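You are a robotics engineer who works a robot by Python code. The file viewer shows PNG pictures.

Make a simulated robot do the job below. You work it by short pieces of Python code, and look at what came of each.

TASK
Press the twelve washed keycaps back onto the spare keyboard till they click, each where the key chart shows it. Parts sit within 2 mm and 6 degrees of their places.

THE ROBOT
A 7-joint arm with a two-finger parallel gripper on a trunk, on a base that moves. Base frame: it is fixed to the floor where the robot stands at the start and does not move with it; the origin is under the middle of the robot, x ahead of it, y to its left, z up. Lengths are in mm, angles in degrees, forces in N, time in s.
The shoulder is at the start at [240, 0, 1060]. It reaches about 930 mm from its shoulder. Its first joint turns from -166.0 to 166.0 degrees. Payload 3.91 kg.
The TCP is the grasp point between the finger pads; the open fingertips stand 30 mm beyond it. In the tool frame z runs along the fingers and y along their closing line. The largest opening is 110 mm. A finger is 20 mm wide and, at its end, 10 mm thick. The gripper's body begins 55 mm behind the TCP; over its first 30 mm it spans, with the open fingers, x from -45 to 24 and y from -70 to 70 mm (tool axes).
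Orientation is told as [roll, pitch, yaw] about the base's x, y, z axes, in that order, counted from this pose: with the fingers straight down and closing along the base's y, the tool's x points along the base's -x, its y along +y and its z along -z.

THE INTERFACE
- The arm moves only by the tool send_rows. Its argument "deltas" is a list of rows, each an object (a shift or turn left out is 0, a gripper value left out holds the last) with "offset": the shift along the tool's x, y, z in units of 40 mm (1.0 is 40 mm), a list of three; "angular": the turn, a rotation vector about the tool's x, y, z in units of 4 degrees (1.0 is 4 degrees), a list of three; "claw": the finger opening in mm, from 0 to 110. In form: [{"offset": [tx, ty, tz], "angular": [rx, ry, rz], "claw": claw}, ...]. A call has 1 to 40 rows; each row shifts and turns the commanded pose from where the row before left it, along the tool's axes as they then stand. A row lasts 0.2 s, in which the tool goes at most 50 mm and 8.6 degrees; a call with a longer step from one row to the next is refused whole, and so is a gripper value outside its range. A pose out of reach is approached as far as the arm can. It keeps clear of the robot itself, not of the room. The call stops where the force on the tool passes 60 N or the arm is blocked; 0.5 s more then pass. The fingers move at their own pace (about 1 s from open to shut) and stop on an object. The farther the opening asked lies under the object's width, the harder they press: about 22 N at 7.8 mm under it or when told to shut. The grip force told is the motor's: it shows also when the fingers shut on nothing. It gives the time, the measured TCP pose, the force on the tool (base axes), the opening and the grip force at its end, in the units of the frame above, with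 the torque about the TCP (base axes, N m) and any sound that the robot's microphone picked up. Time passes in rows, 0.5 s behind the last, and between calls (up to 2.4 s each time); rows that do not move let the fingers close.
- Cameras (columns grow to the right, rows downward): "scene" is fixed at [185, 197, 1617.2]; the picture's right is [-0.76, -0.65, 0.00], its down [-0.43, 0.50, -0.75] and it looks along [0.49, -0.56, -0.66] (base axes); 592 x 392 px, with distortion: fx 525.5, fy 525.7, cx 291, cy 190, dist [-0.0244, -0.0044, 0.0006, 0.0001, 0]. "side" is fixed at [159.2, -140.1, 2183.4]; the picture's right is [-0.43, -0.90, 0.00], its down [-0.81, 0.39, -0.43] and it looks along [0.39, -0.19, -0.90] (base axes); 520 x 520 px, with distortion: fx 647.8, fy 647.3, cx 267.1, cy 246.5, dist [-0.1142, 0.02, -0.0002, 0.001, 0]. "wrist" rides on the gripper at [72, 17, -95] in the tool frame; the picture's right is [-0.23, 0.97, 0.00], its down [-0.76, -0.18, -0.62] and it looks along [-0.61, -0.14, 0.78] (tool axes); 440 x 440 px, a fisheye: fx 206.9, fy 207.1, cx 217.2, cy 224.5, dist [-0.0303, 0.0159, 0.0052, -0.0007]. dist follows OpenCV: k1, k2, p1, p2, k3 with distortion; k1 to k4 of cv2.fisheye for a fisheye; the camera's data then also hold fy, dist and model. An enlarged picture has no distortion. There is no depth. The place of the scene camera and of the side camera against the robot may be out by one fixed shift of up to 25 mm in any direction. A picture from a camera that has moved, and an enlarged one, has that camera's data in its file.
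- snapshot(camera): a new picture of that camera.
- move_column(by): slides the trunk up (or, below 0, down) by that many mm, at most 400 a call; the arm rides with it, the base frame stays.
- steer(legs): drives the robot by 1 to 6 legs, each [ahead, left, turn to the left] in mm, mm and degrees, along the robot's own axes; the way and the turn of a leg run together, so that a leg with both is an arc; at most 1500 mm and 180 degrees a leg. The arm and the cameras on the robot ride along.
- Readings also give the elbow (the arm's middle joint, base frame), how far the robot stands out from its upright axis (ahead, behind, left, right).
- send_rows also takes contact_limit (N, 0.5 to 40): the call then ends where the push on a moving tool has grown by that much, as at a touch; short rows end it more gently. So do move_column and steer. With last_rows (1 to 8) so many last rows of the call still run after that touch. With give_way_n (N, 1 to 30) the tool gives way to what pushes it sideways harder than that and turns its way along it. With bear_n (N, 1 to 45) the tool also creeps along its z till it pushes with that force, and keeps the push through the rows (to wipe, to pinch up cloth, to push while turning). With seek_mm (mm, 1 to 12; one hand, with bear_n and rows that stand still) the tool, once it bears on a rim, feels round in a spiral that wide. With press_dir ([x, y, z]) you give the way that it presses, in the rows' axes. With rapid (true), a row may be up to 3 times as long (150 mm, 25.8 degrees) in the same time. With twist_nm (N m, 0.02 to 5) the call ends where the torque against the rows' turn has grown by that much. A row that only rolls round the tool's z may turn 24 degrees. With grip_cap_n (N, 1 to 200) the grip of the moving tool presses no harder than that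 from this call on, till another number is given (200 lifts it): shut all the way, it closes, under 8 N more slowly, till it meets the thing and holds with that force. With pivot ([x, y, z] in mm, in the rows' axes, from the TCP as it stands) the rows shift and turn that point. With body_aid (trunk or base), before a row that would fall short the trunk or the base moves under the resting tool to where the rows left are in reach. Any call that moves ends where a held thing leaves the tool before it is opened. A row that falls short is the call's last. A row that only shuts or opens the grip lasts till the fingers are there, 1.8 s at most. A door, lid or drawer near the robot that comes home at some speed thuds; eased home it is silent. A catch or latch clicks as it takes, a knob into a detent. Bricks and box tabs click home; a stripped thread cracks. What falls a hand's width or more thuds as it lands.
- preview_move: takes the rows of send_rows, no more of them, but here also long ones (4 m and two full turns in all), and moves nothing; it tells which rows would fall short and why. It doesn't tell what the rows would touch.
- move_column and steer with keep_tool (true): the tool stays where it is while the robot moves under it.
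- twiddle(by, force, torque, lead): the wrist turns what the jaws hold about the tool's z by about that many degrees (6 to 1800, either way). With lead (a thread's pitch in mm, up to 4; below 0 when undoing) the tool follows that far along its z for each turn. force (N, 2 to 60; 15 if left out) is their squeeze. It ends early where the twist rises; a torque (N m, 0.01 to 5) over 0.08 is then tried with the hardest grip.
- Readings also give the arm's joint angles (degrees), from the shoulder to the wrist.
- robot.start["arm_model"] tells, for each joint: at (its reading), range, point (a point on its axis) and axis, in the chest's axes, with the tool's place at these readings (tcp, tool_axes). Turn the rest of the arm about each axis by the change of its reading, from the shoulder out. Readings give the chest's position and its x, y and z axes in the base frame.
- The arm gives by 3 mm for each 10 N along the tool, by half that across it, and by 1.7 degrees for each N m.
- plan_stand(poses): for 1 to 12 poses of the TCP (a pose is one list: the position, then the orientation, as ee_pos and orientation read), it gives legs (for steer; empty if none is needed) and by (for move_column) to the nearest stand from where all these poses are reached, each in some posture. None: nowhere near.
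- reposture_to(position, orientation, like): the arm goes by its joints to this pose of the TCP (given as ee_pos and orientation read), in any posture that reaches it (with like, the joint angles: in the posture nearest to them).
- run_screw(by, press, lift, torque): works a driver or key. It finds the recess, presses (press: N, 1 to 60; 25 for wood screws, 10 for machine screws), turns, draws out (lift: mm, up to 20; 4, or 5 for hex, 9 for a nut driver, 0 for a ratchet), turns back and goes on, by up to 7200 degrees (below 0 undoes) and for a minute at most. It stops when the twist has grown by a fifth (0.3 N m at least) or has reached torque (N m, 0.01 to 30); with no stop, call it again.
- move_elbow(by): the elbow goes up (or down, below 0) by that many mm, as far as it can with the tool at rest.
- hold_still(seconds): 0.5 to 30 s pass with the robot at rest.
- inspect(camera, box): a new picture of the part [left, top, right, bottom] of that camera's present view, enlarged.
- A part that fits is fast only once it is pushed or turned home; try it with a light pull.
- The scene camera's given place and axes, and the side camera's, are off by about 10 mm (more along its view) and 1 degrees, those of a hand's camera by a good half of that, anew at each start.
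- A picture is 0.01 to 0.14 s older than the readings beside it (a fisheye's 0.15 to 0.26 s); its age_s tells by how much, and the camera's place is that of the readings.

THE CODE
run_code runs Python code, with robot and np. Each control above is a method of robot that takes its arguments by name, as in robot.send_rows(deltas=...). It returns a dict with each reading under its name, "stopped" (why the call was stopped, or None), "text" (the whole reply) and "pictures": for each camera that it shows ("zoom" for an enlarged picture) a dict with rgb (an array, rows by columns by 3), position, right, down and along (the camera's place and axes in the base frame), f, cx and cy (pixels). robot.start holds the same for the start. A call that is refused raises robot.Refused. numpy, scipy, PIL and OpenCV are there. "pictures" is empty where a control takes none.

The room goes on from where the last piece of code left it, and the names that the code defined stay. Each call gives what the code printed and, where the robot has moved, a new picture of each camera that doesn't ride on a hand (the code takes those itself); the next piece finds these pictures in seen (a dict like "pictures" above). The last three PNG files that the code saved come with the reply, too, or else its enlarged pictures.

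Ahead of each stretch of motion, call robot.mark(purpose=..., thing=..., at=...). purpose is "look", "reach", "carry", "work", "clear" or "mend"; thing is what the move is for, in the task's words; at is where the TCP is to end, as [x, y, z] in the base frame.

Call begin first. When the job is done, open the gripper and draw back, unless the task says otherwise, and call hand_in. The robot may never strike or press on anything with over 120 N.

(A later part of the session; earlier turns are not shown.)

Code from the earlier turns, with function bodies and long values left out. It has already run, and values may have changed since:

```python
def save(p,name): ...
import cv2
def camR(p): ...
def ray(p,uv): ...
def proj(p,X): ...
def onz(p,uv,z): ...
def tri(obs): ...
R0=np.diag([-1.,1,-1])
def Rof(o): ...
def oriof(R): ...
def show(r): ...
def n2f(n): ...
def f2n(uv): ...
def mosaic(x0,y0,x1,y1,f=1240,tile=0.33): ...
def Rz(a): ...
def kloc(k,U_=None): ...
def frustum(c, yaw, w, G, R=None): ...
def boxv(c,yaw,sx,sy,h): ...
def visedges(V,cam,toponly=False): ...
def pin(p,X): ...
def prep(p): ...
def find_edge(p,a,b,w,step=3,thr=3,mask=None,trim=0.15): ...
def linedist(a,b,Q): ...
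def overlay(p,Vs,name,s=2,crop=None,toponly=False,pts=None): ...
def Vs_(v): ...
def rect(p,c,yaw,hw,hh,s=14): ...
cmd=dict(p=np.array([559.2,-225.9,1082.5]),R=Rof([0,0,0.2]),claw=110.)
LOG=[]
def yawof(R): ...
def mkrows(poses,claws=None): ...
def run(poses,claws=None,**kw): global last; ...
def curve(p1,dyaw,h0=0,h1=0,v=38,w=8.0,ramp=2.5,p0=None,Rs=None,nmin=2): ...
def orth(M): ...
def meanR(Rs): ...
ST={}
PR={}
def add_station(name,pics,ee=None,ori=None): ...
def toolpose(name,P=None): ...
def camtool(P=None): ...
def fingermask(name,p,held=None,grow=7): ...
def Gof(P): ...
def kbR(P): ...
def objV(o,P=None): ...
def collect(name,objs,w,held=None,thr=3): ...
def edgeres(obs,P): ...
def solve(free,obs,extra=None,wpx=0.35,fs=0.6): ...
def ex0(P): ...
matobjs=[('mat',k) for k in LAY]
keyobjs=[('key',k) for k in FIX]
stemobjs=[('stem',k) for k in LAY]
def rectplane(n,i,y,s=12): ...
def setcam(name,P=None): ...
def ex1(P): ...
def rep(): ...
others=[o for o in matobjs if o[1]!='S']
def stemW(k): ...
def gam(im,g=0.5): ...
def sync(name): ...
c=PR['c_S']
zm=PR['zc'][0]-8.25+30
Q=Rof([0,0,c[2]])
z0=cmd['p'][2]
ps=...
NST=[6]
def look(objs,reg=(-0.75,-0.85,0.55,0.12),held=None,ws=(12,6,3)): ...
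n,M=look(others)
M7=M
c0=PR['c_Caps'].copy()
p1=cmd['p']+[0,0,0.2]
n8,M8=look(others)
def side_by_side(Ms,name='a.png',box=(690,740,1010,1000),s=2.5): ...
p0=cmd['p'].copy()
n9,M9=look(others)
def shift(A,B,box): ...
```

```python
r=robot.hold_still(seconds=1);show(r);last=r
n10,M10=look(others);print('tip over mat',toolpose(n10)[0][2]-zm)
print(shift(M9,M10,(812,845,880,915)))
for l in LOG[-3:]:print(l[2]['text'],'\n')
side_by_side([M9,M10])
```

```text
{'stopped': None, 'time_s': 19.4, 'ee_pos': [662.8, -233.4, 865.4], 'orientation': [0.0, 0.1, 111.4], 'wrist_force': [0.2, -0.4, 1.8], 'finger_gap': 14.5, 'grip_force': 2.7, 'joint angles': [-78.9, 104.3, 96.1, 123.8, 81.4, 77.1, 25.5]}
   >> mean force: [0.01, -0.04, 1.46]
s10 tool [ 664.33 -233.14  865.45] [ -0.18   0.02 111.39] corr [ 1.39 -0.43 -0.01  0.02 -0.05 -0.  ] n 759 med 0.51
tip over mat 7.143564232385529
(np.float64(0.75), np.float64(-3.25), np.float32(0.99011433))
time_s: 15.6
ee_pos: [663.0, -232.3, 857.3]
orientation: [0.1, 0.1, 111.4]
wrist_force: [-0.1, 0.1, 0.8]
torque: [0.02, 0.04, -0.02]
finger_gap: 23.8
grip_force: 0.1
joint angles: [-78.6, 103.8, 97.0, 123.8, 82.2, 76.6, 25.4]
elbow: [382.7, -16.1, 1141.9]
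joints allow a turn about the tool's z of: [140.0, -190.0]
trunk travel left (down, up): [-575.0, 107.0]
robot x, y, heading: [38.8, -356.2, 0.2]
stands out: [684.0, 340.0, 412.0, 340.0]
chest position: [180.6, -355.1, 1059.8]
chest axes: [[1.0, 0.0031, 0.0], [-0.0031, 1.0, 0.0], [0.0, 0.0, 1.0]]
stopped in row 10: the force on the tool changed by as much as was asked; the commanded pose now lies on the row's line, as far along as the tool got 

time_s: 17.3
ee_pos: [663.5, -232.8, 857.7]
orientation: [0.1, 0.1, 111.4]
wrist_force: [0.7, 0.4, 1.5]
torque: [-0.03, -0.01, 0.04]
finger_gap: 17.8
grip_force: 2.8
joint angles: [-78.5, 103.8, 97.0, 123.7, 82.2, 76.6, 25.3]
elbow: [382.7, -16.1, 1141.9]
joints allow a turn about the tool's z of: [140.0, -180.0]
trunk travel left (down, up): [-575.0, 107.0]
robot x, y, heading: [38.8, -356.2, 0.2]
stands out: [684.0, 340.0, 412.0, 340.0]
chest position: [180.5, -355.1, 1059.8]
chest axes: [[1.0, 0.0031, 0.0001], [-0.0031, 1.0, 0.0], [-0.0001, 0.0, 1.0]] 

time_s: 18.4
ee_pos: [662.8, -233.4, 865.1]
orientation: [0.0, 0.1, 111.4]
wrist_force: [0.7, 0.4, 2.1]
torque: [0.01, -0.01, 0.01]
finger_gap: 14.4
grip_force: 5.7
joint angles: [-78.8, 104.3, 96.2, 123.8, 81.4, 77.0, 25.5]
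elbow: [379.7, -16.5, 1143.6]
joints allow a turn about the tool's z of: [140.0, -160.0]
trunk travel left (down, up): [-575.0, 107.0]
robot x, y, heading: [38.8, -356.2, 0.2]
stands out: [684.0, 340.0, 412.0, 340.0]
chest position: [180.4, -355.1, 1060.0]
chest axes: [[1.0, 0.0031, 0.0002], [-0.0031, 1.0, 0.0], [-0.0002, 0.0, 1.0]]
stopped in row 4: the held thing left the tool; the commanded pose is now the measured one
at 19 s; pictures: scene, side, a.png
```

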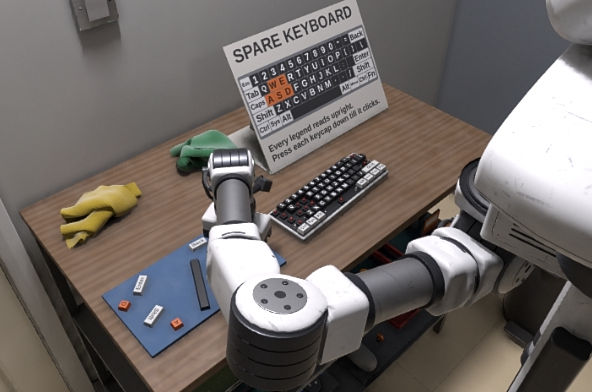

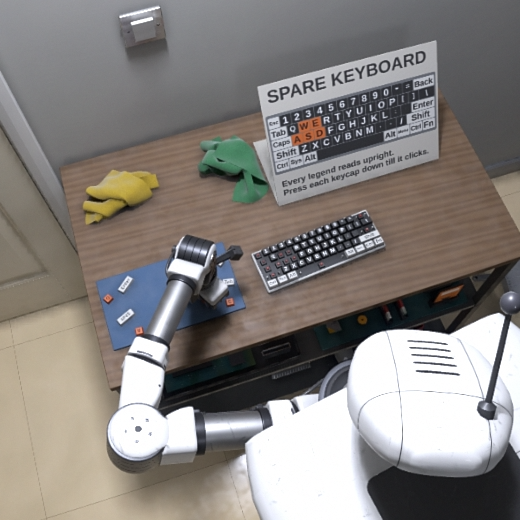

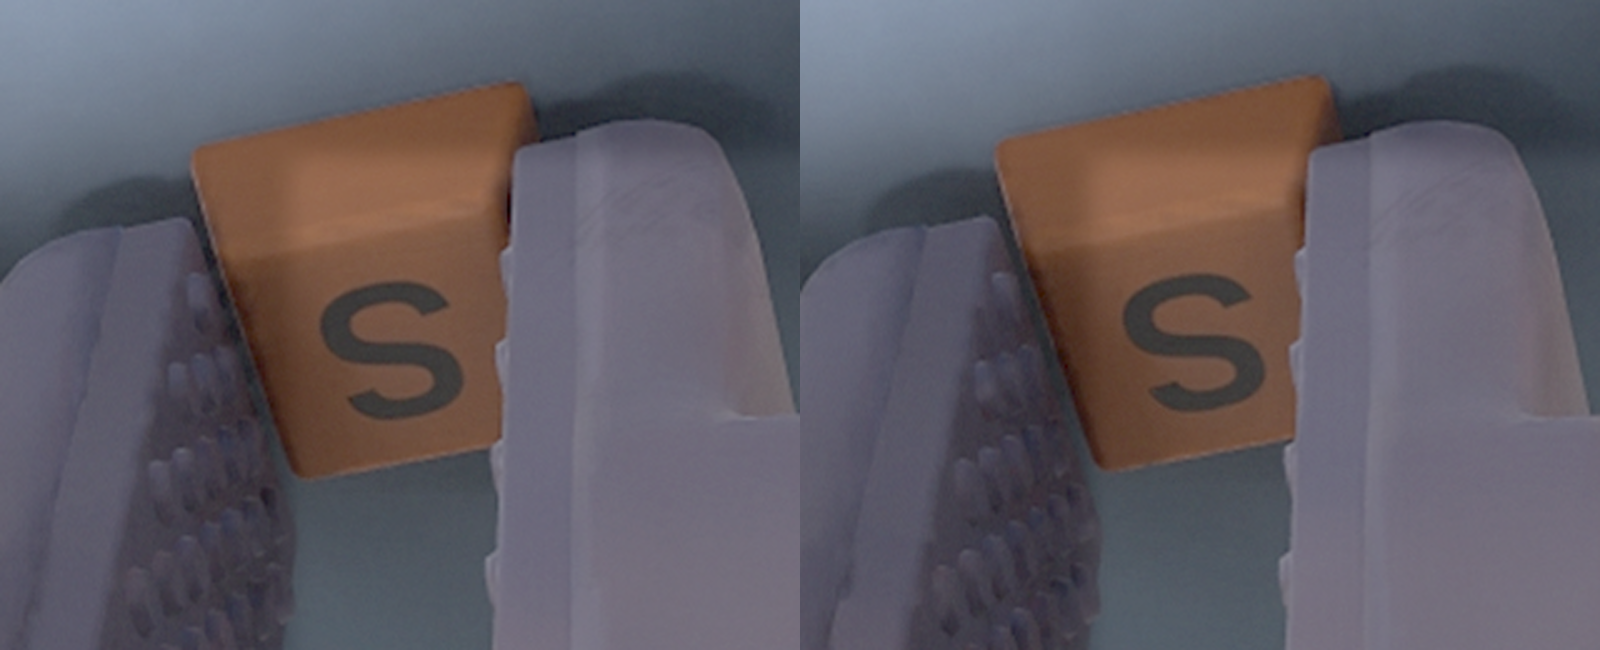

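```python
stat=[('mat',k) for k in('E','Tab','Esc','Back','Space','W')]
keepC=PR['c_Caps'].copy();keepS=PR['c_S'].copy()
PR['c_Caps']=np.array([706.15,-232.07,61.25]);PR['c_S']=np.array([663.89,-233.46,111.5])
for n in ['s2','s3','s4','s5','s6','s7','s8','s9','s10']:
    for w in (4,3):
        obs=collect(n,stat,w);solve(['st_'+n],obs)
    for w in (10,6,3):
        obs=collect(n,[('mat','Caps')],w,thr=2);solve(['c_Caps'],obs)
    c0=PR['c_S'].copy()
    for w in (6,3):
        obs=collect(n,[('mat','S')],w,thr=2);solve(['c_S'],obs,lambda P:(P['c_S']-c0)/[2,2,3])
    t,R=toolpose(n);print(n,t,oriof(R),'Caps',PR['c_Caps'],'S',PR['c_S'],'gap',ST[n]['gap'])
```

```text
s2 [ 662.65 -234.28  909.11] [ -0.04   0.17 111.6 ] Caps [ 706.1  -232.1    61.34] S [ 663.8  -233.5   111.48] gap 28.2
s3 [ 663.55 -233.81  864.34] [ -0.12   0.2  111.38] Caps [ 706.13 -232.08   61.16] S [ 663.93 -233.45  111.4 ] gap 27.8
s4 [ 663.56 -233.89  863.24] [ -0.12   0.19 111.41] Caps [ 706.19 -232.04   61.13] S [ 663.92 -233.44  111.48] gap 27.9
s5 [ 663.67 -234.    863.78] [ -0.09  -0.01 111.43] Caps [ 705.37 -233.17   56.62] S [ 663.94 -233.44  111.38] gap 14.2
s6 [ 664.01 -233.95  869.34] [ -0.06   0.01 111.4 ] Caps [ 705.35 -233.19   56.7 ] S [ 664.16 -233.32  111.5 ] gap 9.4
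s7 [ 664.22 -232.75  858.2 ] [ -0.03   0.04 111.4 ] Caps [ 704.9  -233.15   57.36] S [ 664.19 -233.34  111.06] gap 23.8
s8 [ 664.83 -233.4   858.78] [ -0.07   0.03 111.4 ] Caps [ 704.83 -233.12   57.09] S [ 664.27 -233.41  111.1 ] gap 17.8
s9 [ 664.29 -232.97  864.38] [ -0.14   0.   111.4 ] Caps [ 704.86 -233.1    57.17] S [ 664.29 -233.36  111.33] gap 14.4
s10 [ 664.33 -233.14  865.44] [ -0.18   0.02 111.39] Caps [ 704.85 -233.1    57.19] S [ 664.32 -233.33  111.18] gap 14.5
at 19 s; pictures: none, as the robot has not moved
```

```python
sync('s10');ZM=858.2
robot.mark(purpose='mend',thing='S keycap',at=[664.3,-233.2,ZM])
p0=cmd['p'].copy();Q=Rof([0,0,111.3])
zs=[p0[2],p0[2],ZM+5,ZM+2,ZM+.3,ZM-.6,ZM-1.2,ZM-1.2]
r=run([(np.array([p0[0],p0[1]-0.2,z]),Q) for z in zs],[21]*len(zs),grip_cap_n=200)
n11,M11=look(stat);print('tip over mat',toolpose(n11)[0][2]-ZM)
r=run([(cmd['p'],cmd['R'])]*2,[15]*2)
n12,M12=look(stat);print('tip over mat',toolpose(n12)[0][2]-ZM)
side_by_side([M11,M12])
```

```text
{'stopped': None, 'time_s': 21.1, 'ee_pos': [663.7, -233.1, 857.6], 'orientation': [0.0, 0.1, 111.4], 'wrist_force': [0.3, -0.1, 5.6], 'finger_gap': 21.5, 'grip_force': 0.1, 'joint angles': [-78.7, 103.8, 97.1, 123.9, 82.3, 76.5, 25.4]}
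   >> joints allow a turn about the tool's z of: [140.0, -190.0]
   cmd [ 664.33 -233.34  857.  ] [  0.    0.  111.3] read-cmd [-0.63  0.24  0.6 ]
s11 tool [ 663.98 -232.77  858.22] [ -0.13   0.01 111.39] corr [ 0.37 -0.08  0.54 -0.01 -0.03 -0.01] n 597 med 0.56
tip over mat 0.018272532949026754
{'stopped': None, 'time_s': 22.1, 'ee_pos': [663.9, -233.1, 857.6], 'orientation': [0.1, 0.1, 111.4], 'wrist_force': [-0.6, 0.3, 5.6], 'finger_gap': 17.7, 'grip_force': 6.5, 'joint angles': [-78.6, 103.8, 97.1, 123.8, 82.2, 76.6, 25.4]}
   >> mean force: [0.44, 0.41, 5.54]
   >> joints allow a turn about the tool's z of: [140.0, -190.0]
   cmd [ 664.33 -233.34  857.  ] [  0.    0.  111.3] read-cmd [-0.43  0.24  0.6 ]
s12 tool [ 664.11 -232.79  858.22] [ -0.08   0.   111.39] corr [ 0.37 -0.08  0.55  0.   -0.06 -0.01] n 595 med 0.55
tip over mat 0.017054440097467705
at 22 s; pictures: scene, side, a.png
```

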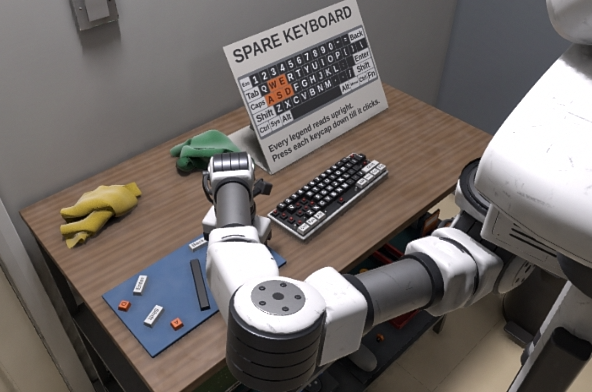

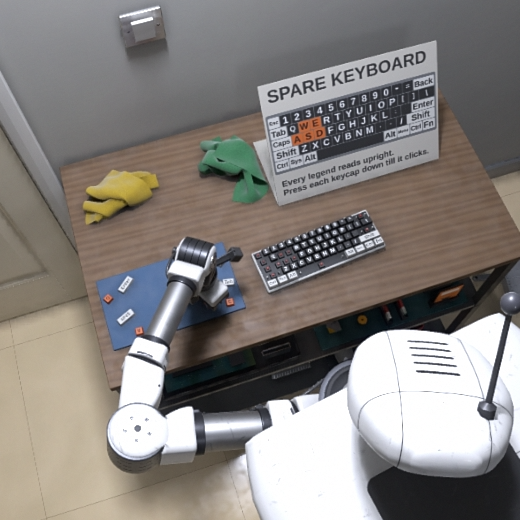

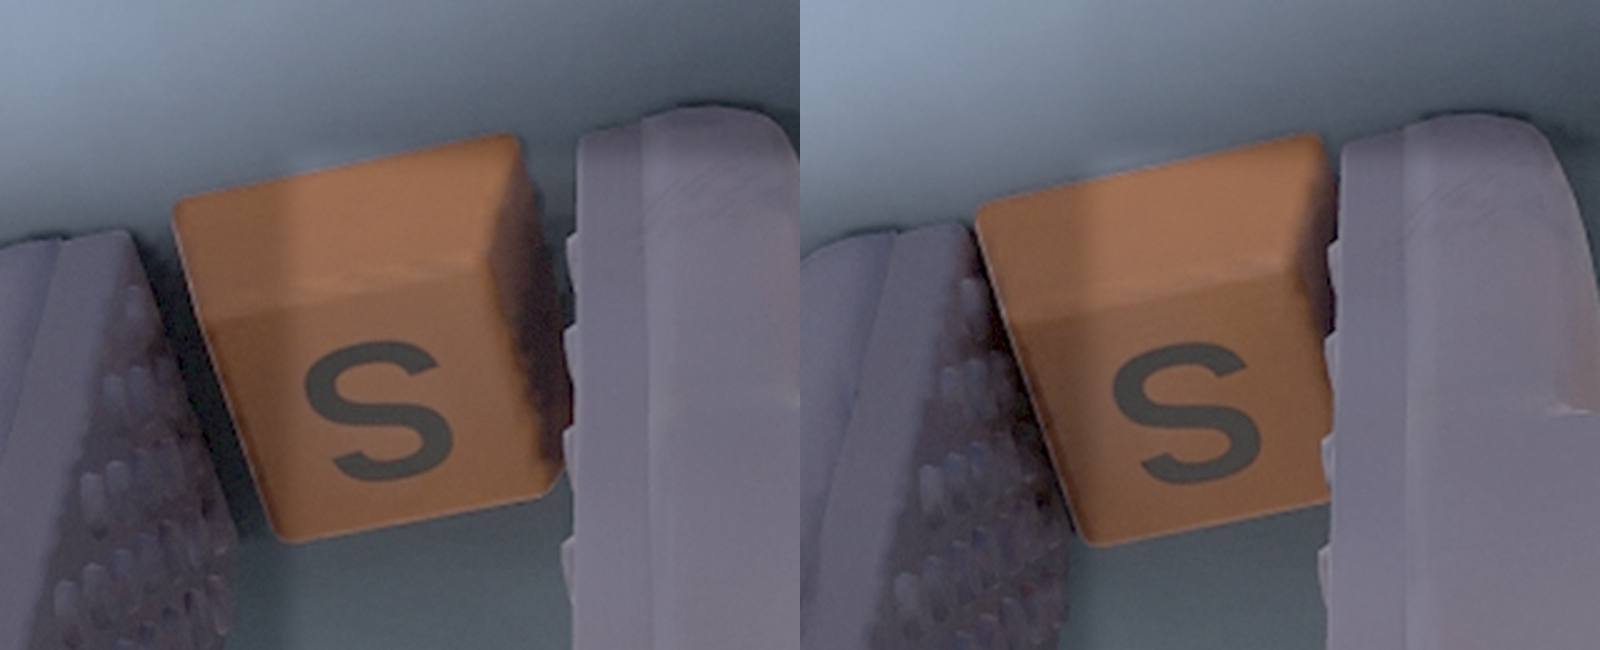

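```python
robot.mark(purpose='carry',thing='S keycap',at=(stemW('S')+[0,0,30]).tolist())
p0=cmd['p'].copy()
r=run([(p0+[0,0,z],cmd['R']) for z in (3,5,5)])
n13,M13=look(stat);print('tip over mat',toolpose(n13)[0][2]-ZM)
side_by_side([M12,M13]);print(shift(M12,M13,(810,872,882,942)))
```

```text
{'stopped': None, 'time_s': 23.0, 'ee_pos': [662.8, -234.6, 863.4], 'orientation': [0.1, 0.1, 111.4], 'wrist_force': [-0.4, -0.2, 0.1], 'finger_gap': 17.7, 'grip_force': 6.1, 'joint angles': [-78.8, 104.1, 96.5, 124.0, 81.7, 76.8, 25.4]}
   >> joints allow a turn about the tool's z of: [140.0, -170.0]
   cmd [ 664.33 -233.34  862.  ] [  0.    0.  111.3] read-cmd [-1.53 -1.26  1.4 ]
s13 tool [ 663.42 -233.46  861.59] [ -0.05  -0.01 111.39] corr [ 0.35  0.16 -1.42  0.08 -0.02  0.03] n 617 med 0.56
tip over mat 3.3924417837753253
(np.float64(-0.14999999999999858), np.float64(-0.05000000000000071), np.float32(0.9906452))
at 23 s; pictures: scene, side, a.png
```

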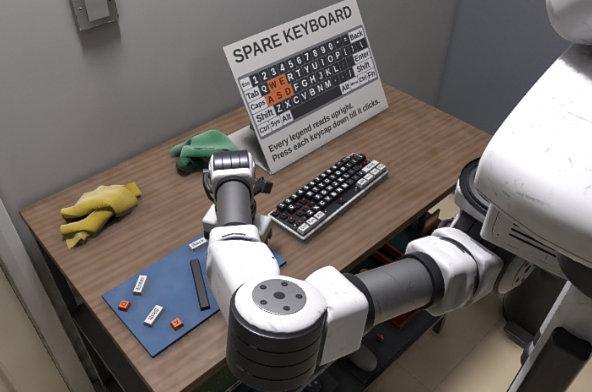

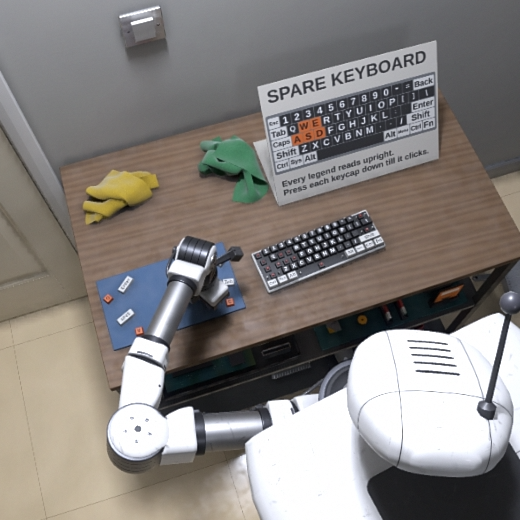

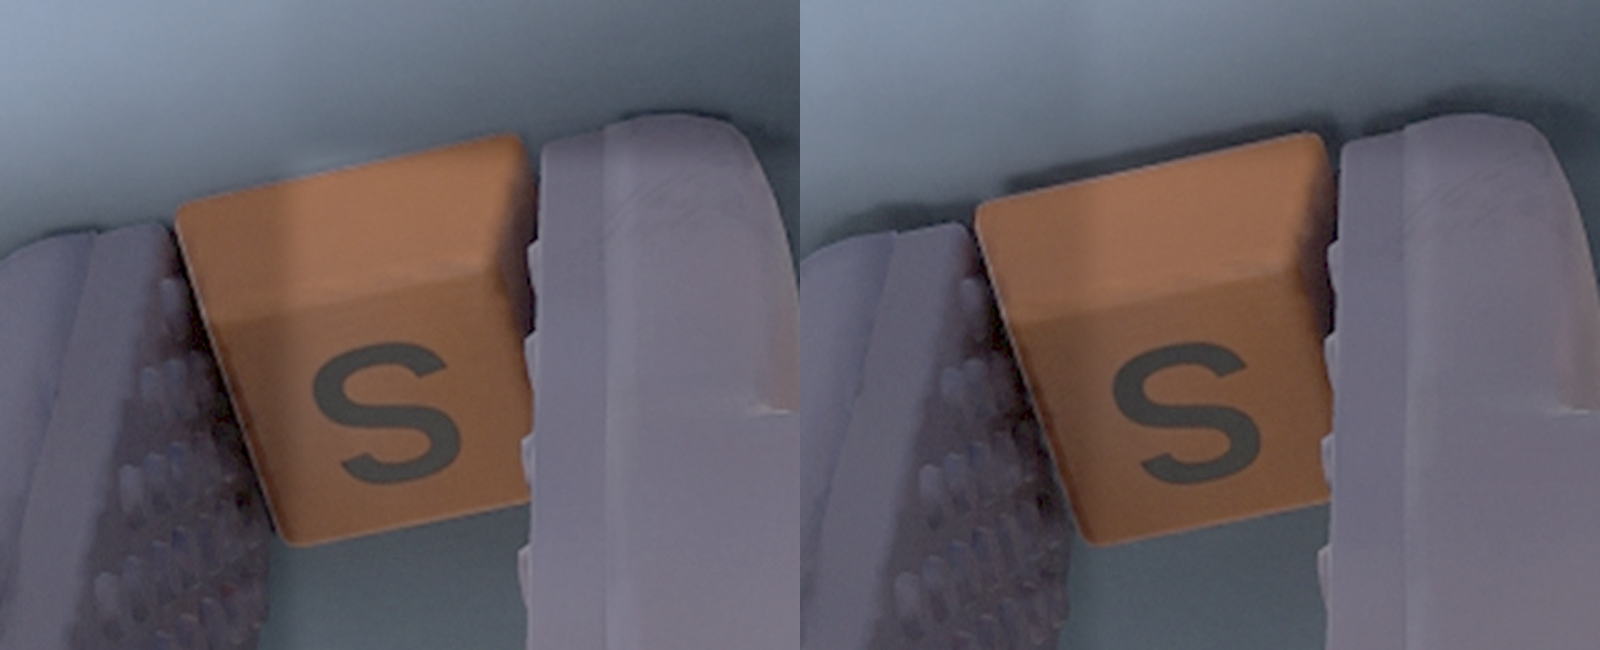

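```python
c0=PR['c_S'].copy()
for w in (6,3):
    obs=collect(n11,[('mat','S')],w,thr=2);solve(['c_S'],obs,lambda P:(P['c_S']-c0)/[2,2,3])
print('S before grip',PR['c_S'])
for w in (6,3):
    obs=collect(n12,[('mat','S')],w,thr=2);solve(['c_S'],obs,lambda P:(P['c_S']-c0)/[2,2,3])
t,R=toolpose(n12);c=PR['c_S'];PR['h_S']=np.r_[(R@R0).T@([c[0],c[1],PR['zc'][0]]-t),0,0,c[2]-yawof(R)];print(c,PR['h_S'])
sync(n13);cmd['p'][2]+=0.3
ky=PR['kb'][3];tg=stemW('S')-Rz(ky)@(PR['h_S'][:3]*[1,1,0])+[0,0,30+14]
ps=curve(tg,ky-yawof(cmd['R']),45,18);ps+=[ps[-1]]
print(len(ps),robot.preview_move(deltas=mkrows(ps))['text'])
print(np.array([np.r_[p,yawof(Q)] for p,Q in ps]))
r=run(ps)
NST[0]+=1;n14='s%d'%NST[0];M14=mosaic(-1.05,-0.85,0.55,0.12);add_station(n14,[M14]);setcam(n14)
print(shift(M12,M14,(810,872,882,942)) if False else '')
overlay(M14,[objV(o) for o in keyobjs+stemobjs]+[objV(('held','S',n14))],'a.png',s=0.8,toponly=True)
```

```text
S before grip [ 665.06 -233.04  110.91]
[ 664.31 -233.2   111.62] [ -0.45  -0.01 -21.66   0.     0.     0.23]
19 every row is in reach
[[ 663.43 -233.74  866.41  111.23]
 [ 663.61 -238.86  878.26  108.3 ]
 [ 664.04 -251.83  887.65  100.9 ]
 [ 664.49 -265.06  892.55   93.35]
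 [ 664.93 -278.32  895.77   85.79]
 [ 665.38 -291.59  898.06   78.21]
 [ 665.83 -304.86  899.74   70.64]
 [ 666.28 -318.14  900.95   63.06]
 [ 666.72 -331.42  901.79   55.48]
 [ 667.17 -344.7   902.3    47.9 ]
 [ 667.62 -357.97  902.51   40.33]
 [ 668.06 -371.25  902.42   32.75]
 [ 668.51 -384.53  901.99   25.17]
 [ 668.96 -397.81  901.14   17.59]
 [ 669.4  -411.09  899.65   10.01]
 [ 669.85 -424.35  896.83    2.45]
 [ 670.12 -432.23  892.65   -2.05]
 [ 670.17 -433.79  888.74   -2.94]
 [ 670.17 -433.79  888.74   -2.94]]
{'stopped': 'stopped in row 8: the held thing left the tool; the commanded pose is now the measured one', 'time_s': 24.8, 'ee_pos': [666.3, -311.7, 899.2], 'orientation': [0.1, 0.2, 66.4], 'wrist_force': [-0.3, -0.1, 0.1], 'finger_gap': 14.7, 'grip_force': 0.0, 'joint angles': [-70.0, 104.2, 89.8, 125.9, 78.2, 81.9, 58.6]}
   >> joints allow a turn about the tool's z of: [110.0, -230.0]
   >> stopped in row 8: the held thing left the tool; the commanded pose is now the measured one
   cmd [ 670.17 -433.79  888.74] [-0.05 -0.01 -2.94] read-cmd [ -3.87 122.09  10.46]
at 25 s; pictures: scene, side, a.png
```

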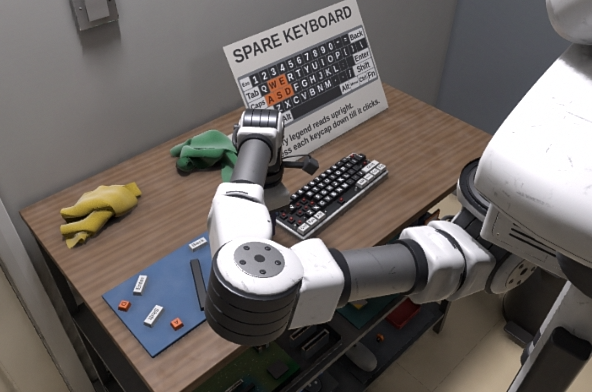

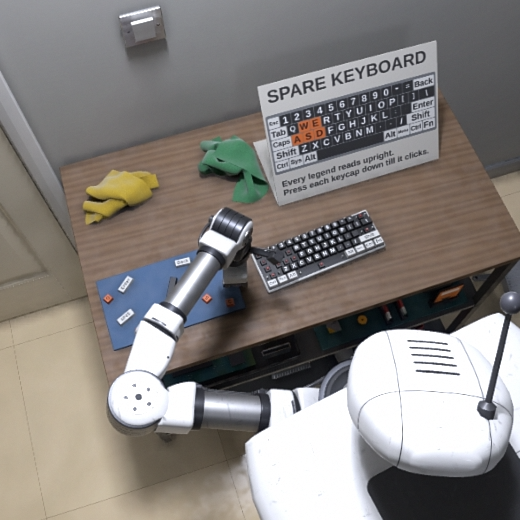

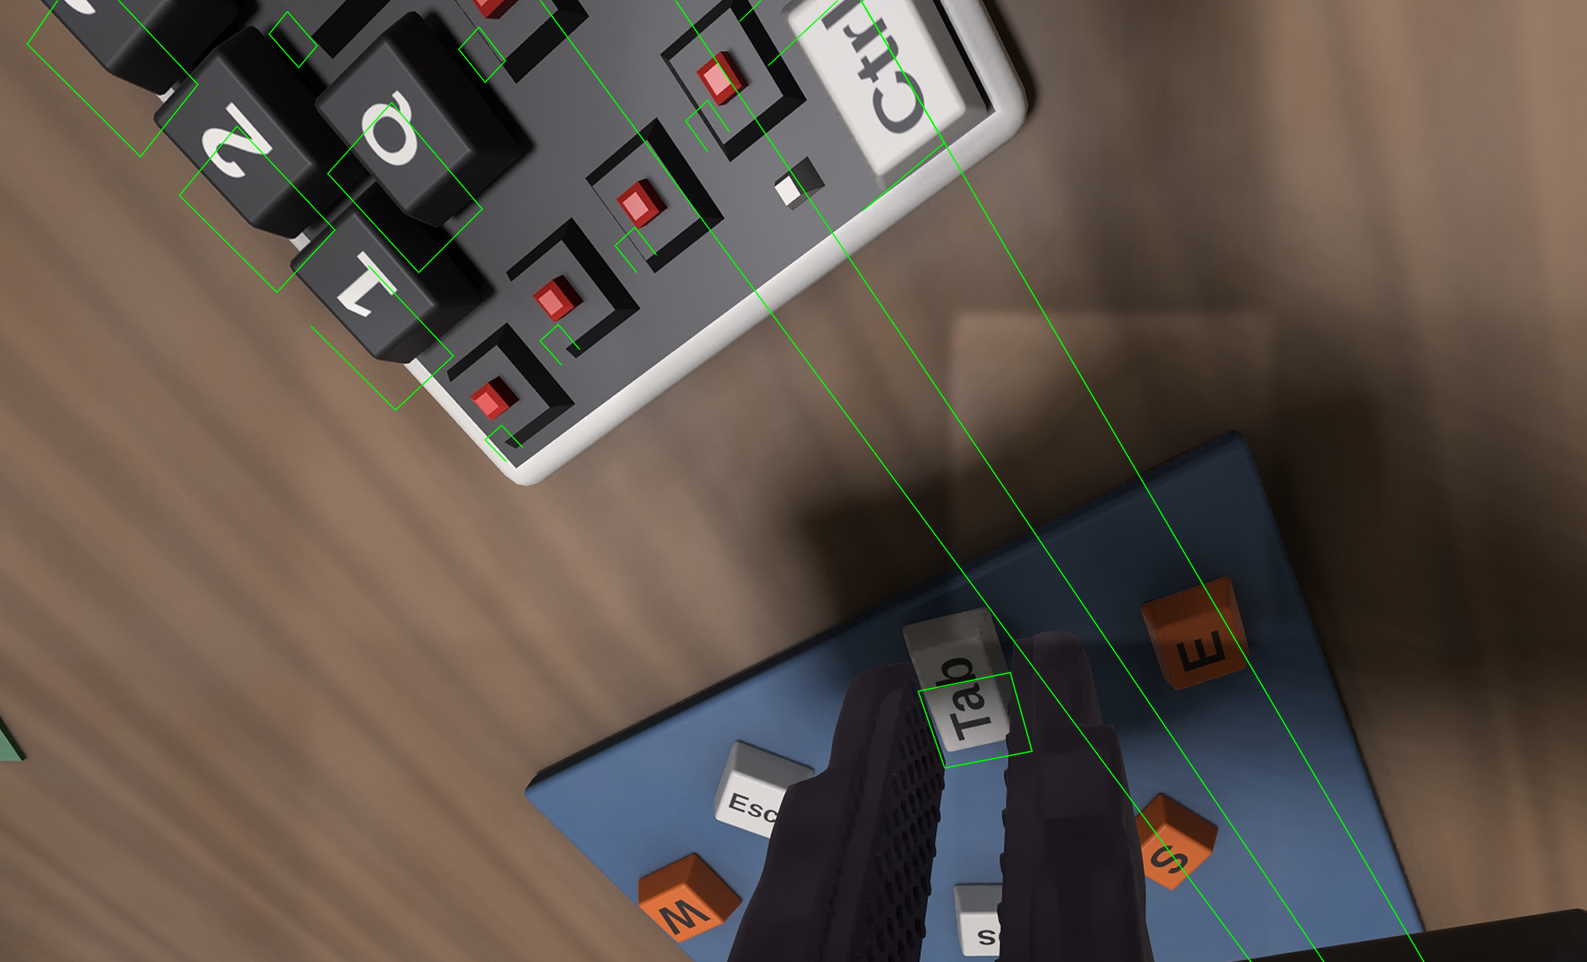

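```python
def overlay(p,Vs,name,s=2,crop=None,toponly=False):
    im=cv2.resize(p['rgb'],None,fx=s,fy=s,interpolation=cv2.INTER_CUBIC if s>1 else cv2.INTER_AREA)
    for V in Vs:
        if ((V-p['position'])@p['R'][:,2]).min()<10:continue
        q=(pin(p,V)+0.5)*s-0.5
        for i,j in visedges(V,p['position'],toponly):
            cv2.line(im,tuple(int(x) for x in np.round(q[i]*16)),tuple(int(x) for x in np.round(q[j]*16)),(0,255,0),1,cv2.LINE_AA,4)
    if crop is not None: im=im[max(0,int(crop[1]*s)):int(crop[3]*s),max(0,int(crop[0]*s)):int(crop[2]*s)]
    if name: save(im,name)
    return im
ST[n14]['loose']=50
pp=[(('stem','Esc'),(486,403)),(('stem','Tab'),(551,301)),(('stem','Caps'),(636,205)),(('stem','Shift'),(718,78)),(('mat','E'),(1201,652)),(('mat','W'),(683,916))]
def exx(P):
    setcam(n14,P);return np.concatenate([(pin(M14,objV(o,P)[:4].mean(0))[0]-np.array(uv)/0.8)/3 for o,uv in pp]+[(P['kb']-PR['kb'])/[1,1,1,.3]])
s=solve(['st_'+n14,'kb'],[],exx);print(s.fun,PR['st_'+n14],PR['kb'])
kb0=PR['kb'].copy()
for w in (10,6,4,3):
    obs=collect(n14,stat+keyobjs+stemobjs,w);solve(['st_'+n14,'kb','stem'],obs,lambda P:(P['kb']-kb0)/[2,2,2,.1])
print(toolpose(n14)[0],oriof(toolpose(n14)[1]),PR['kb'],PR['stem'])
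def onzp(p,uv,z):
    d=p['R']@np.array([(uv[0]-p['cx'])/p['f'],(uv[1]-p['cy'])/p['f'],1]);return p['position']+d*(z-p['position'][2])/d[2]
X=onzp(M14,np.array((1168,859))/.8,PR['zc'][0]);PR['c_S']=np.array([X[0],X[1],110.])
for w in (10,6,3):
    obs=collect(n14,[('mat','S')],w,thr=2);solve(['c_S'],obs)
print(PR['c_S'])
overlay(M14,[objV(o) for o in keyobjs+stemobjs+matobjs],'a.png',s=0.8,toponly=True)
zt=PR['zc'][0]-8.35
for uv in [(526,795),(1246,445),(690,960),(1425,935)]:print('mat',onzp(M14,np.array(uv)/.8,zt))
save(cv2.resize(gam(M14['rgb'][0:620,480:1320],.7),None,fx=1.8,fy=1.8,interpolation=cv2.INTER_CUBIC),'b.png')
```

```text
[ 0.03  0.04  0.03  0.7   0.2   0.81 -0.05 -0.57 -0.25 -0.08 -0.05  0.06  0.05  0.47  0.25 -0.1   0.16  0.15 -0.69  0.45  0.1   0.99] [0.63 0.73 0.67 2.8  0.79 3.22] [ 664.8  -515.51  844.84   -2.65]
[ 666.86 -307.89  900.17] [ 0.79 -0.29 69.64] [ 665.17 -514.3   846.71   -2.9 ] [4.41 2.78 6.4 ]
[ 667.06 -234.87  110.84]
mat [ 779.94 -323.    828.2 ]
mat [ 613.37 -304.    828.2 ]
mat [ 787.49 -265.87  828.2 ]
mat [ 627.54 -169.65  828.2 ]
at 25 s; pictures: a.png, b.png
```

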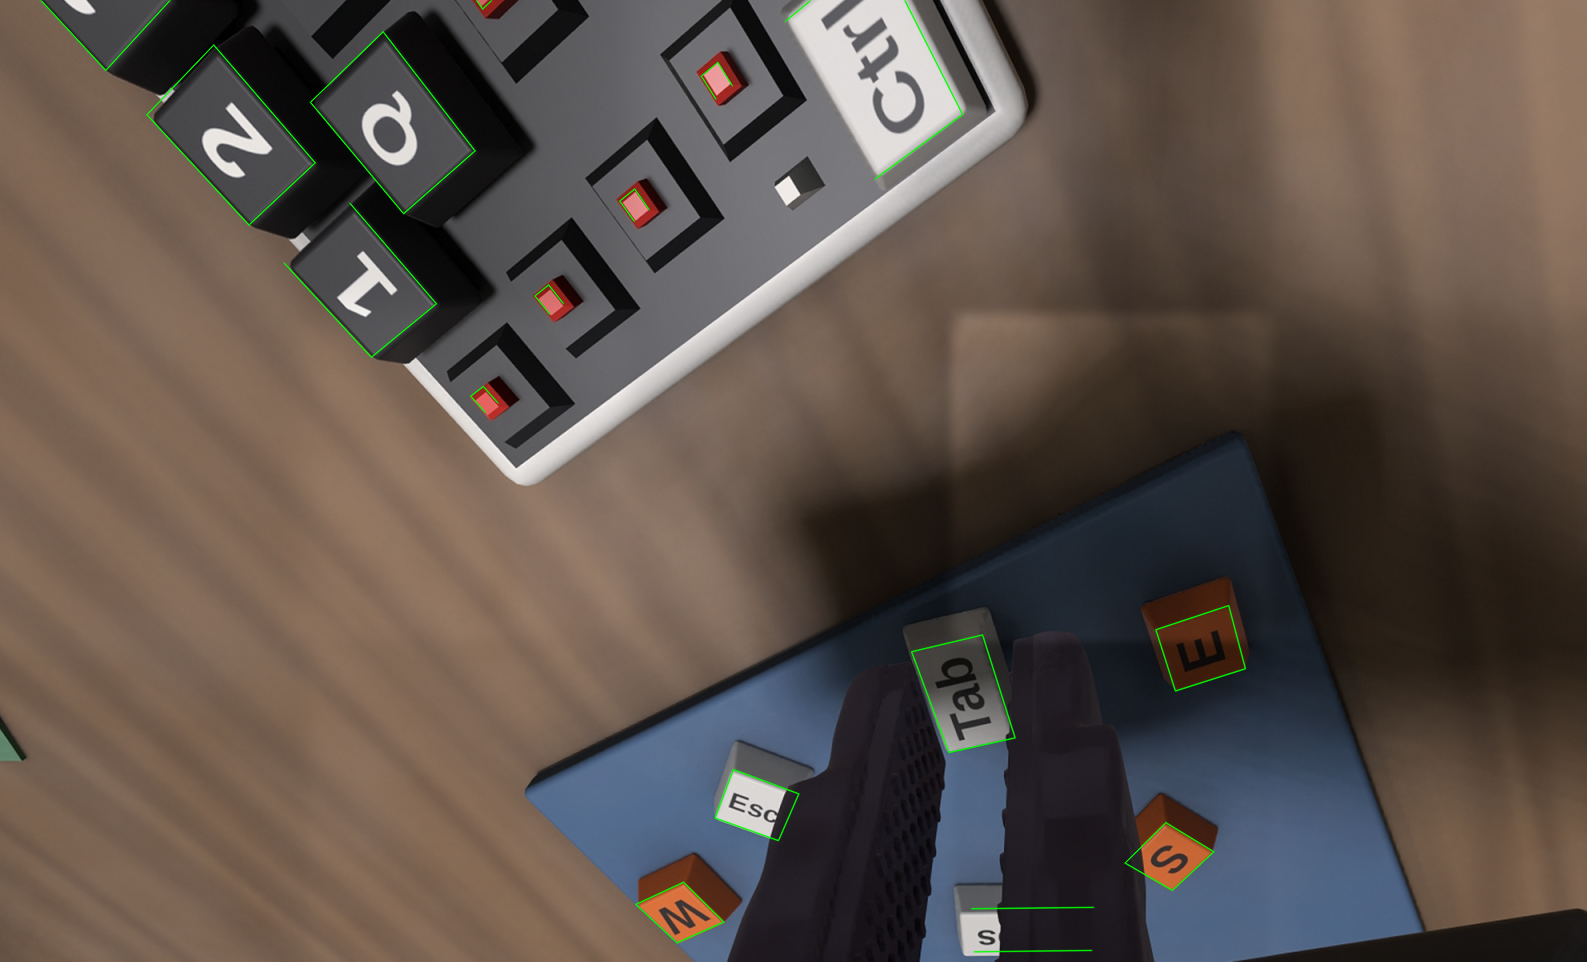

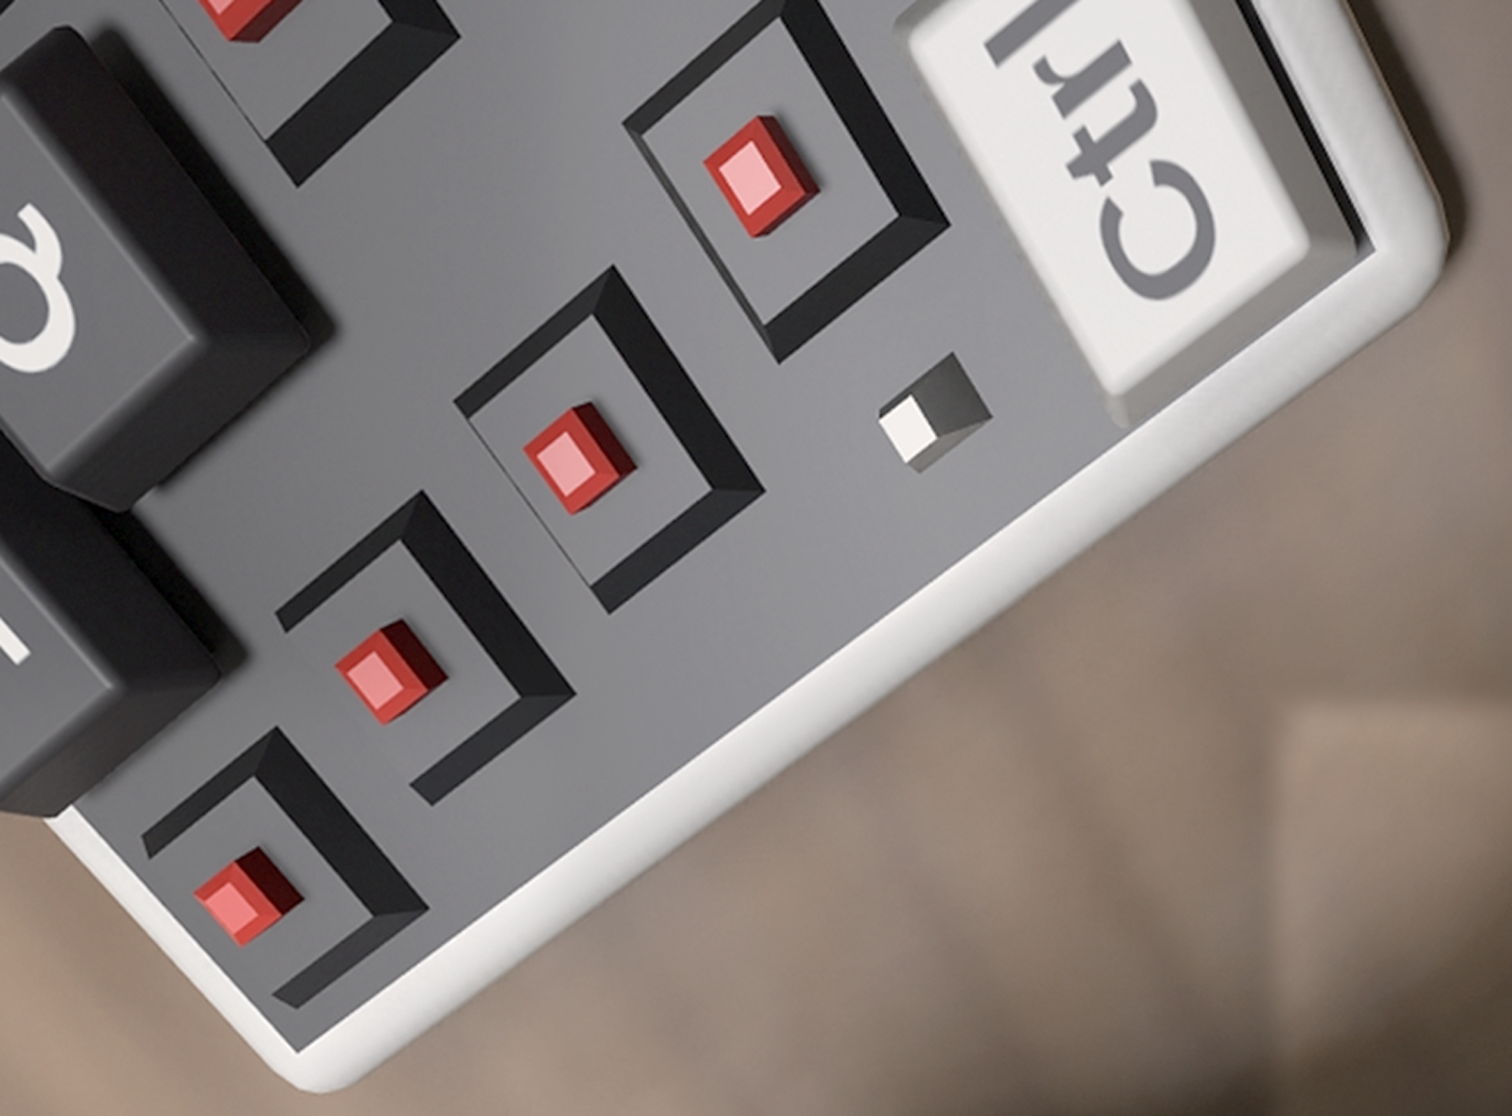

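```python
PR['kb']=np.array([665.3,-515.3,845.5,-2.93]);PR['stem']=np.array([4.5,2.8,.6]);PR['stem2']=np.array([0.7,4.0,3.3])
cmd['p']=np.array(last['ee_pos']);cmd['R']=Rof(last['orientation'])
c=PR['c_Tab'];gy=c[2]+90;gp=np.r_[c[:2],ZM]+Rz(gy)@[4.5,0,0]
robot.mark(purpose='reach',thing='Tab keycap',at=gp.tolist())
def level(ps):
    # blend any tilt out along the path
    out=[]
    for i,(p,Q) in enumerate(ps):
        o=oriof(Q);a=max(0,1-(i+1)/min(3,len(ps)));out.append((p,Rof([o[0]*a,o[1]*a,o[2]])))
    return out
ps=level(curve(gp+[0,0,20],gy-yawof(cmd['R']),0,8,v=25));ps+=[ps[-1]]
r=run(ps,[24]*len(ps))
stat=[('mat',k) for k in('E','Tab','Esc','Back','Space','W')]
n,M=look(stat,reg=(-1.05,-0.85,0.55,0.12),ws=(20,12,6,3))
overlay(M,[objV(o) for o in keyobjs+stemobjs+matobjs],'a.png',s=0.8,toponly=True);print(gp,gy)
```

```text
{'stopped': None, 'time_s': 26.2, 'ee_pos': [681.5, -290.1, 878.7], 'orientation': [0.2, -0.2, 70.9], 'wrist_force': [-0.3, 0.2, 0.3], 'finger_gap': 23.6, 'grip_force': 0.1, 'joint angles': [-70.5, 102.8, 93.2, 122.8, 80.9, 80.6, 58.0]}
   >> joints allow a turn about the tool's z of: [110.0, -230.0]
   cmd [ 682.58 -289.57  878.2 ] [ 0.    0.   71.19] read-cmd [-1.08 -0.53  0.5 ]
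s15 tool [ 681.48 -289.12  878.99] [-0.03 -0.2  70.98] corr [-0.57  0.94  0.3   0.02 -0.1   0.14] n 453 med 0.63
[ 682.58 -289.57  858.2 ] 71.18719180922761
at 26 s; pictures: scene, side, a.png
```

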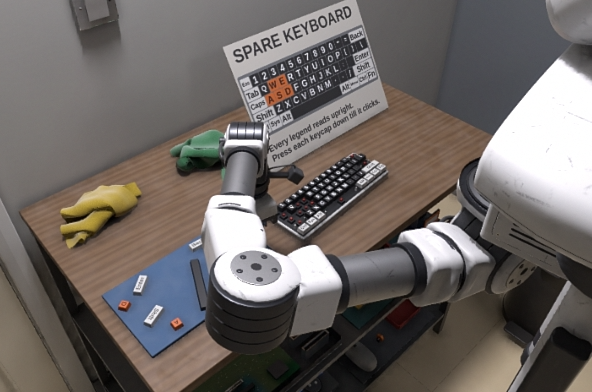

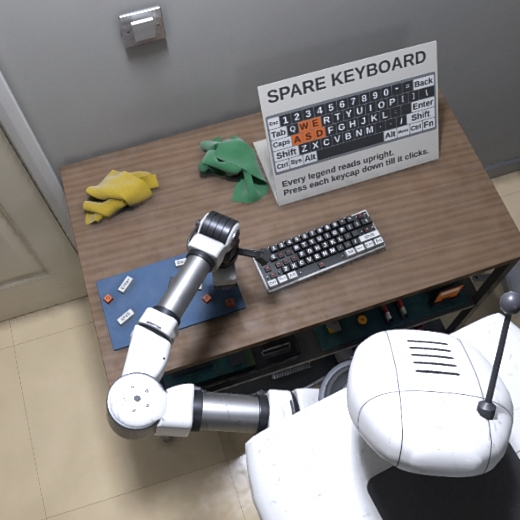

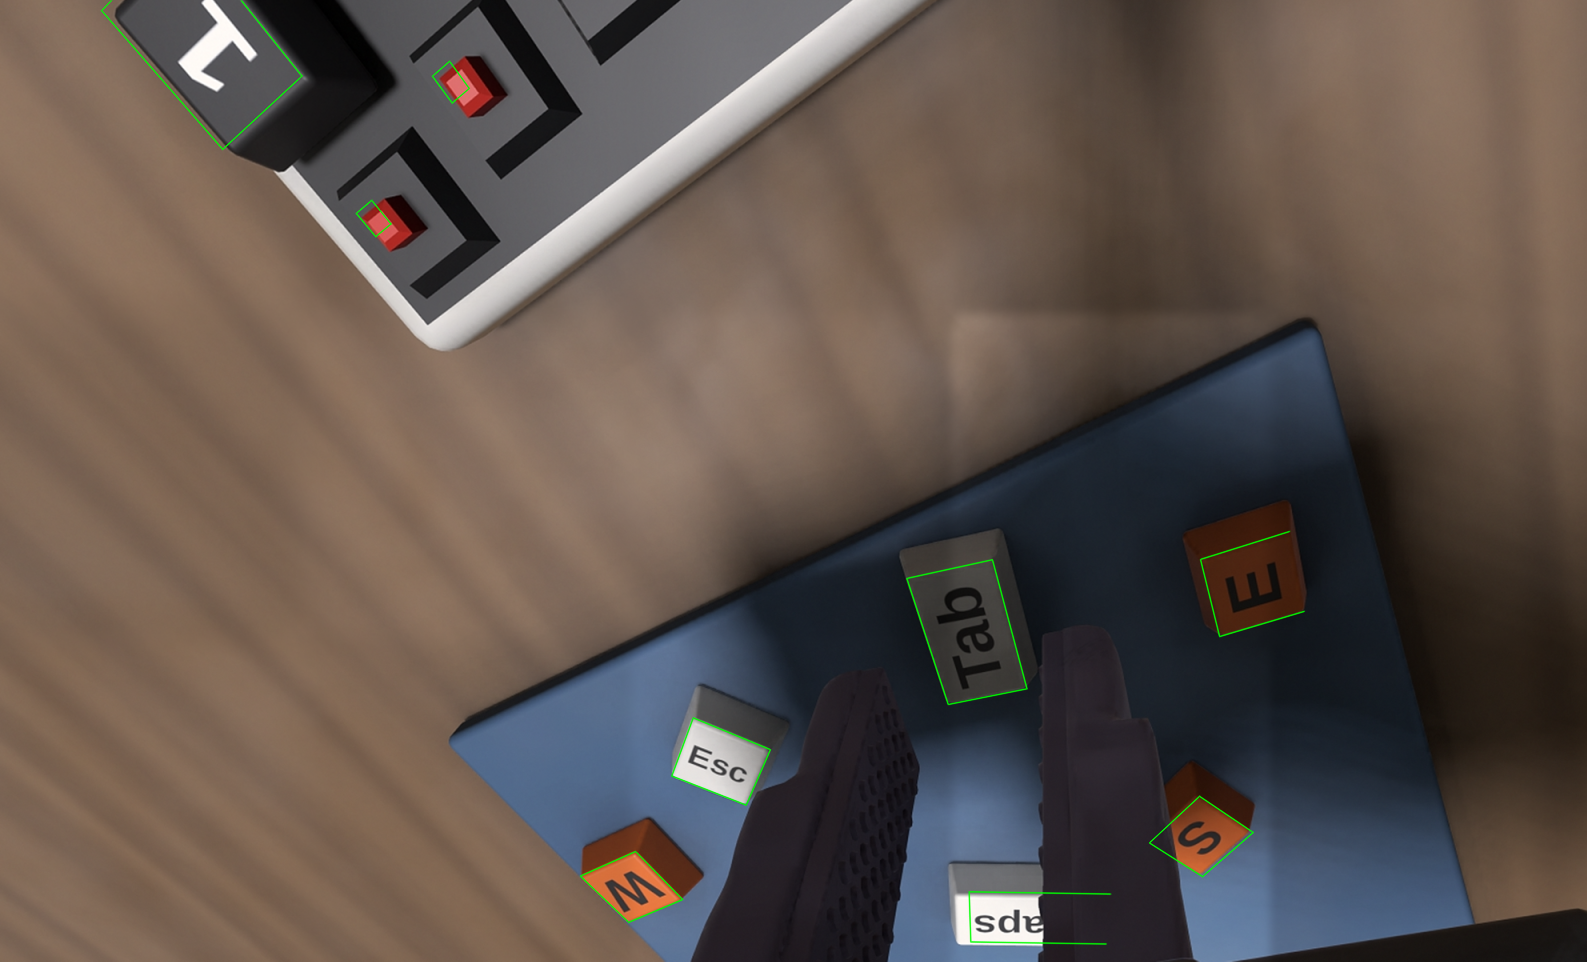

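```python
sync(n)
Q=Rof([0,0,gy]);g0=gp+Rz(gy)@[0,0.0,0]
ps=[(g0+[0,0,z],Q) for z in (16,9,3.5,.5,-.6,-1.2,-1.2)]
r=run(ps)
st2=[o for o in stat if o[1]!='Tab']
nA,MA=look(stat)
r=run([(g0+[0,0,z],Q) for z in (-3,-4,-4,-4)])
nB,MB=look(stat)
BOX=(790,800,890,940)
print(shift(MA,MB,BOX))
r=run([(cmd['p'],cmd['R'])]*3,[0]*3)
nC,MC=look(st2)
print(shift(MB,MC,BOX))
side_by_side([MB,MC],box=(690,650,1010,1000))
```

```text
{'stopped': None, 'time_s': 27.9, 'ee_pos': [684.1, -289.0, 857.1], 'orientation': [0.1, 0.0, 71.4], 'wrist_force': [0.0, 0.1, 5.2], 'finger_gap': 23.5, 'grip_force': 0.1, 'joint angles': [-69.8, 101.3, 95.9, 122.6, 83.5, 79.0, 57.2]}
   >> joints allow a turn about the tool's z of: [110.0, -230.0]
   cmd [ 682.58 -289.57  857.  ] [ 0.    0.   71.19] read-cmd [1.52 0.57 0.1 ]
s16 tool [ 683.47 -289.1   858.2 ] [-0.1  -0.1  71.43] corr [-0.78  0.4   0.67  0.02 -0.12  0.04] n 409 med 0.87
{'stopped': None, 'time_s': 28.8, 'ee_pos': [684.1, -289.0, 857.1], 'orientation': [0.1, -0.1, 71.4], 'wrist_force': [1.1, 1.6, 10.4], 'finger_gap': 23.5, 'grip_force': 0.1, 'joint angles': [-69.7, 101.3, 95.9, 122.6, 83.6, 79.1, 57.1]}
   >> mean force: [1.44, 1.7, 9.29]
   >> joints allow a turn about the tool's z of: [110.0, -230.0]
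   cmd [ 682.58 -289.57  854.2 ] [ 0.    0.   71.19] read-cmd [1.52 0.57 2.9 ]
s17 tool [ 683.58 -289.19  858.19] [-0.11 -0.19 71.43] corr [-0.65  0.34  0.65  0.01 -0.11  0.04] n 412 med 0.89
(np.float64(1.25), np.float64(-0.05000000000000071), np.float32(0.9988463))
{'stopped': None, 'time_s': 30.0, 'ee_pos': [683.7, -289.6, 858.3], 'orientation': [0.1, -0.1, 71.4], 'wrist_force': [-1.3, 2.5, 12.6], 'finger_gap': 17.3, 'grip_force': 22.7, 'joint angles': [-69.8, 101.3, 95.9, 122.7, 83.6, 79.1, 57.1]}
   >> mean force: [-0.54, 2.33, 11.77]
   >> joints allow a turn about the tool's z of: [110.0, -230.0]
   cmd [ 682.58 -289.57  854.2 ] [ 0.    0.   71.19] read-cmd [ 1.12 -0.03  4.1 ]
s18 tool [ 682.87 -289.25  858.18] [-0.07 -0.19 71.44] corr [-0.64  0.09  0.03  0.01 -0.06  0.07] n 324 med 0.7
(np.float64(-14.15), np.float64(5.25), np.float32(0.915117))
at 30 s; pictures: scene, side, a.png
```

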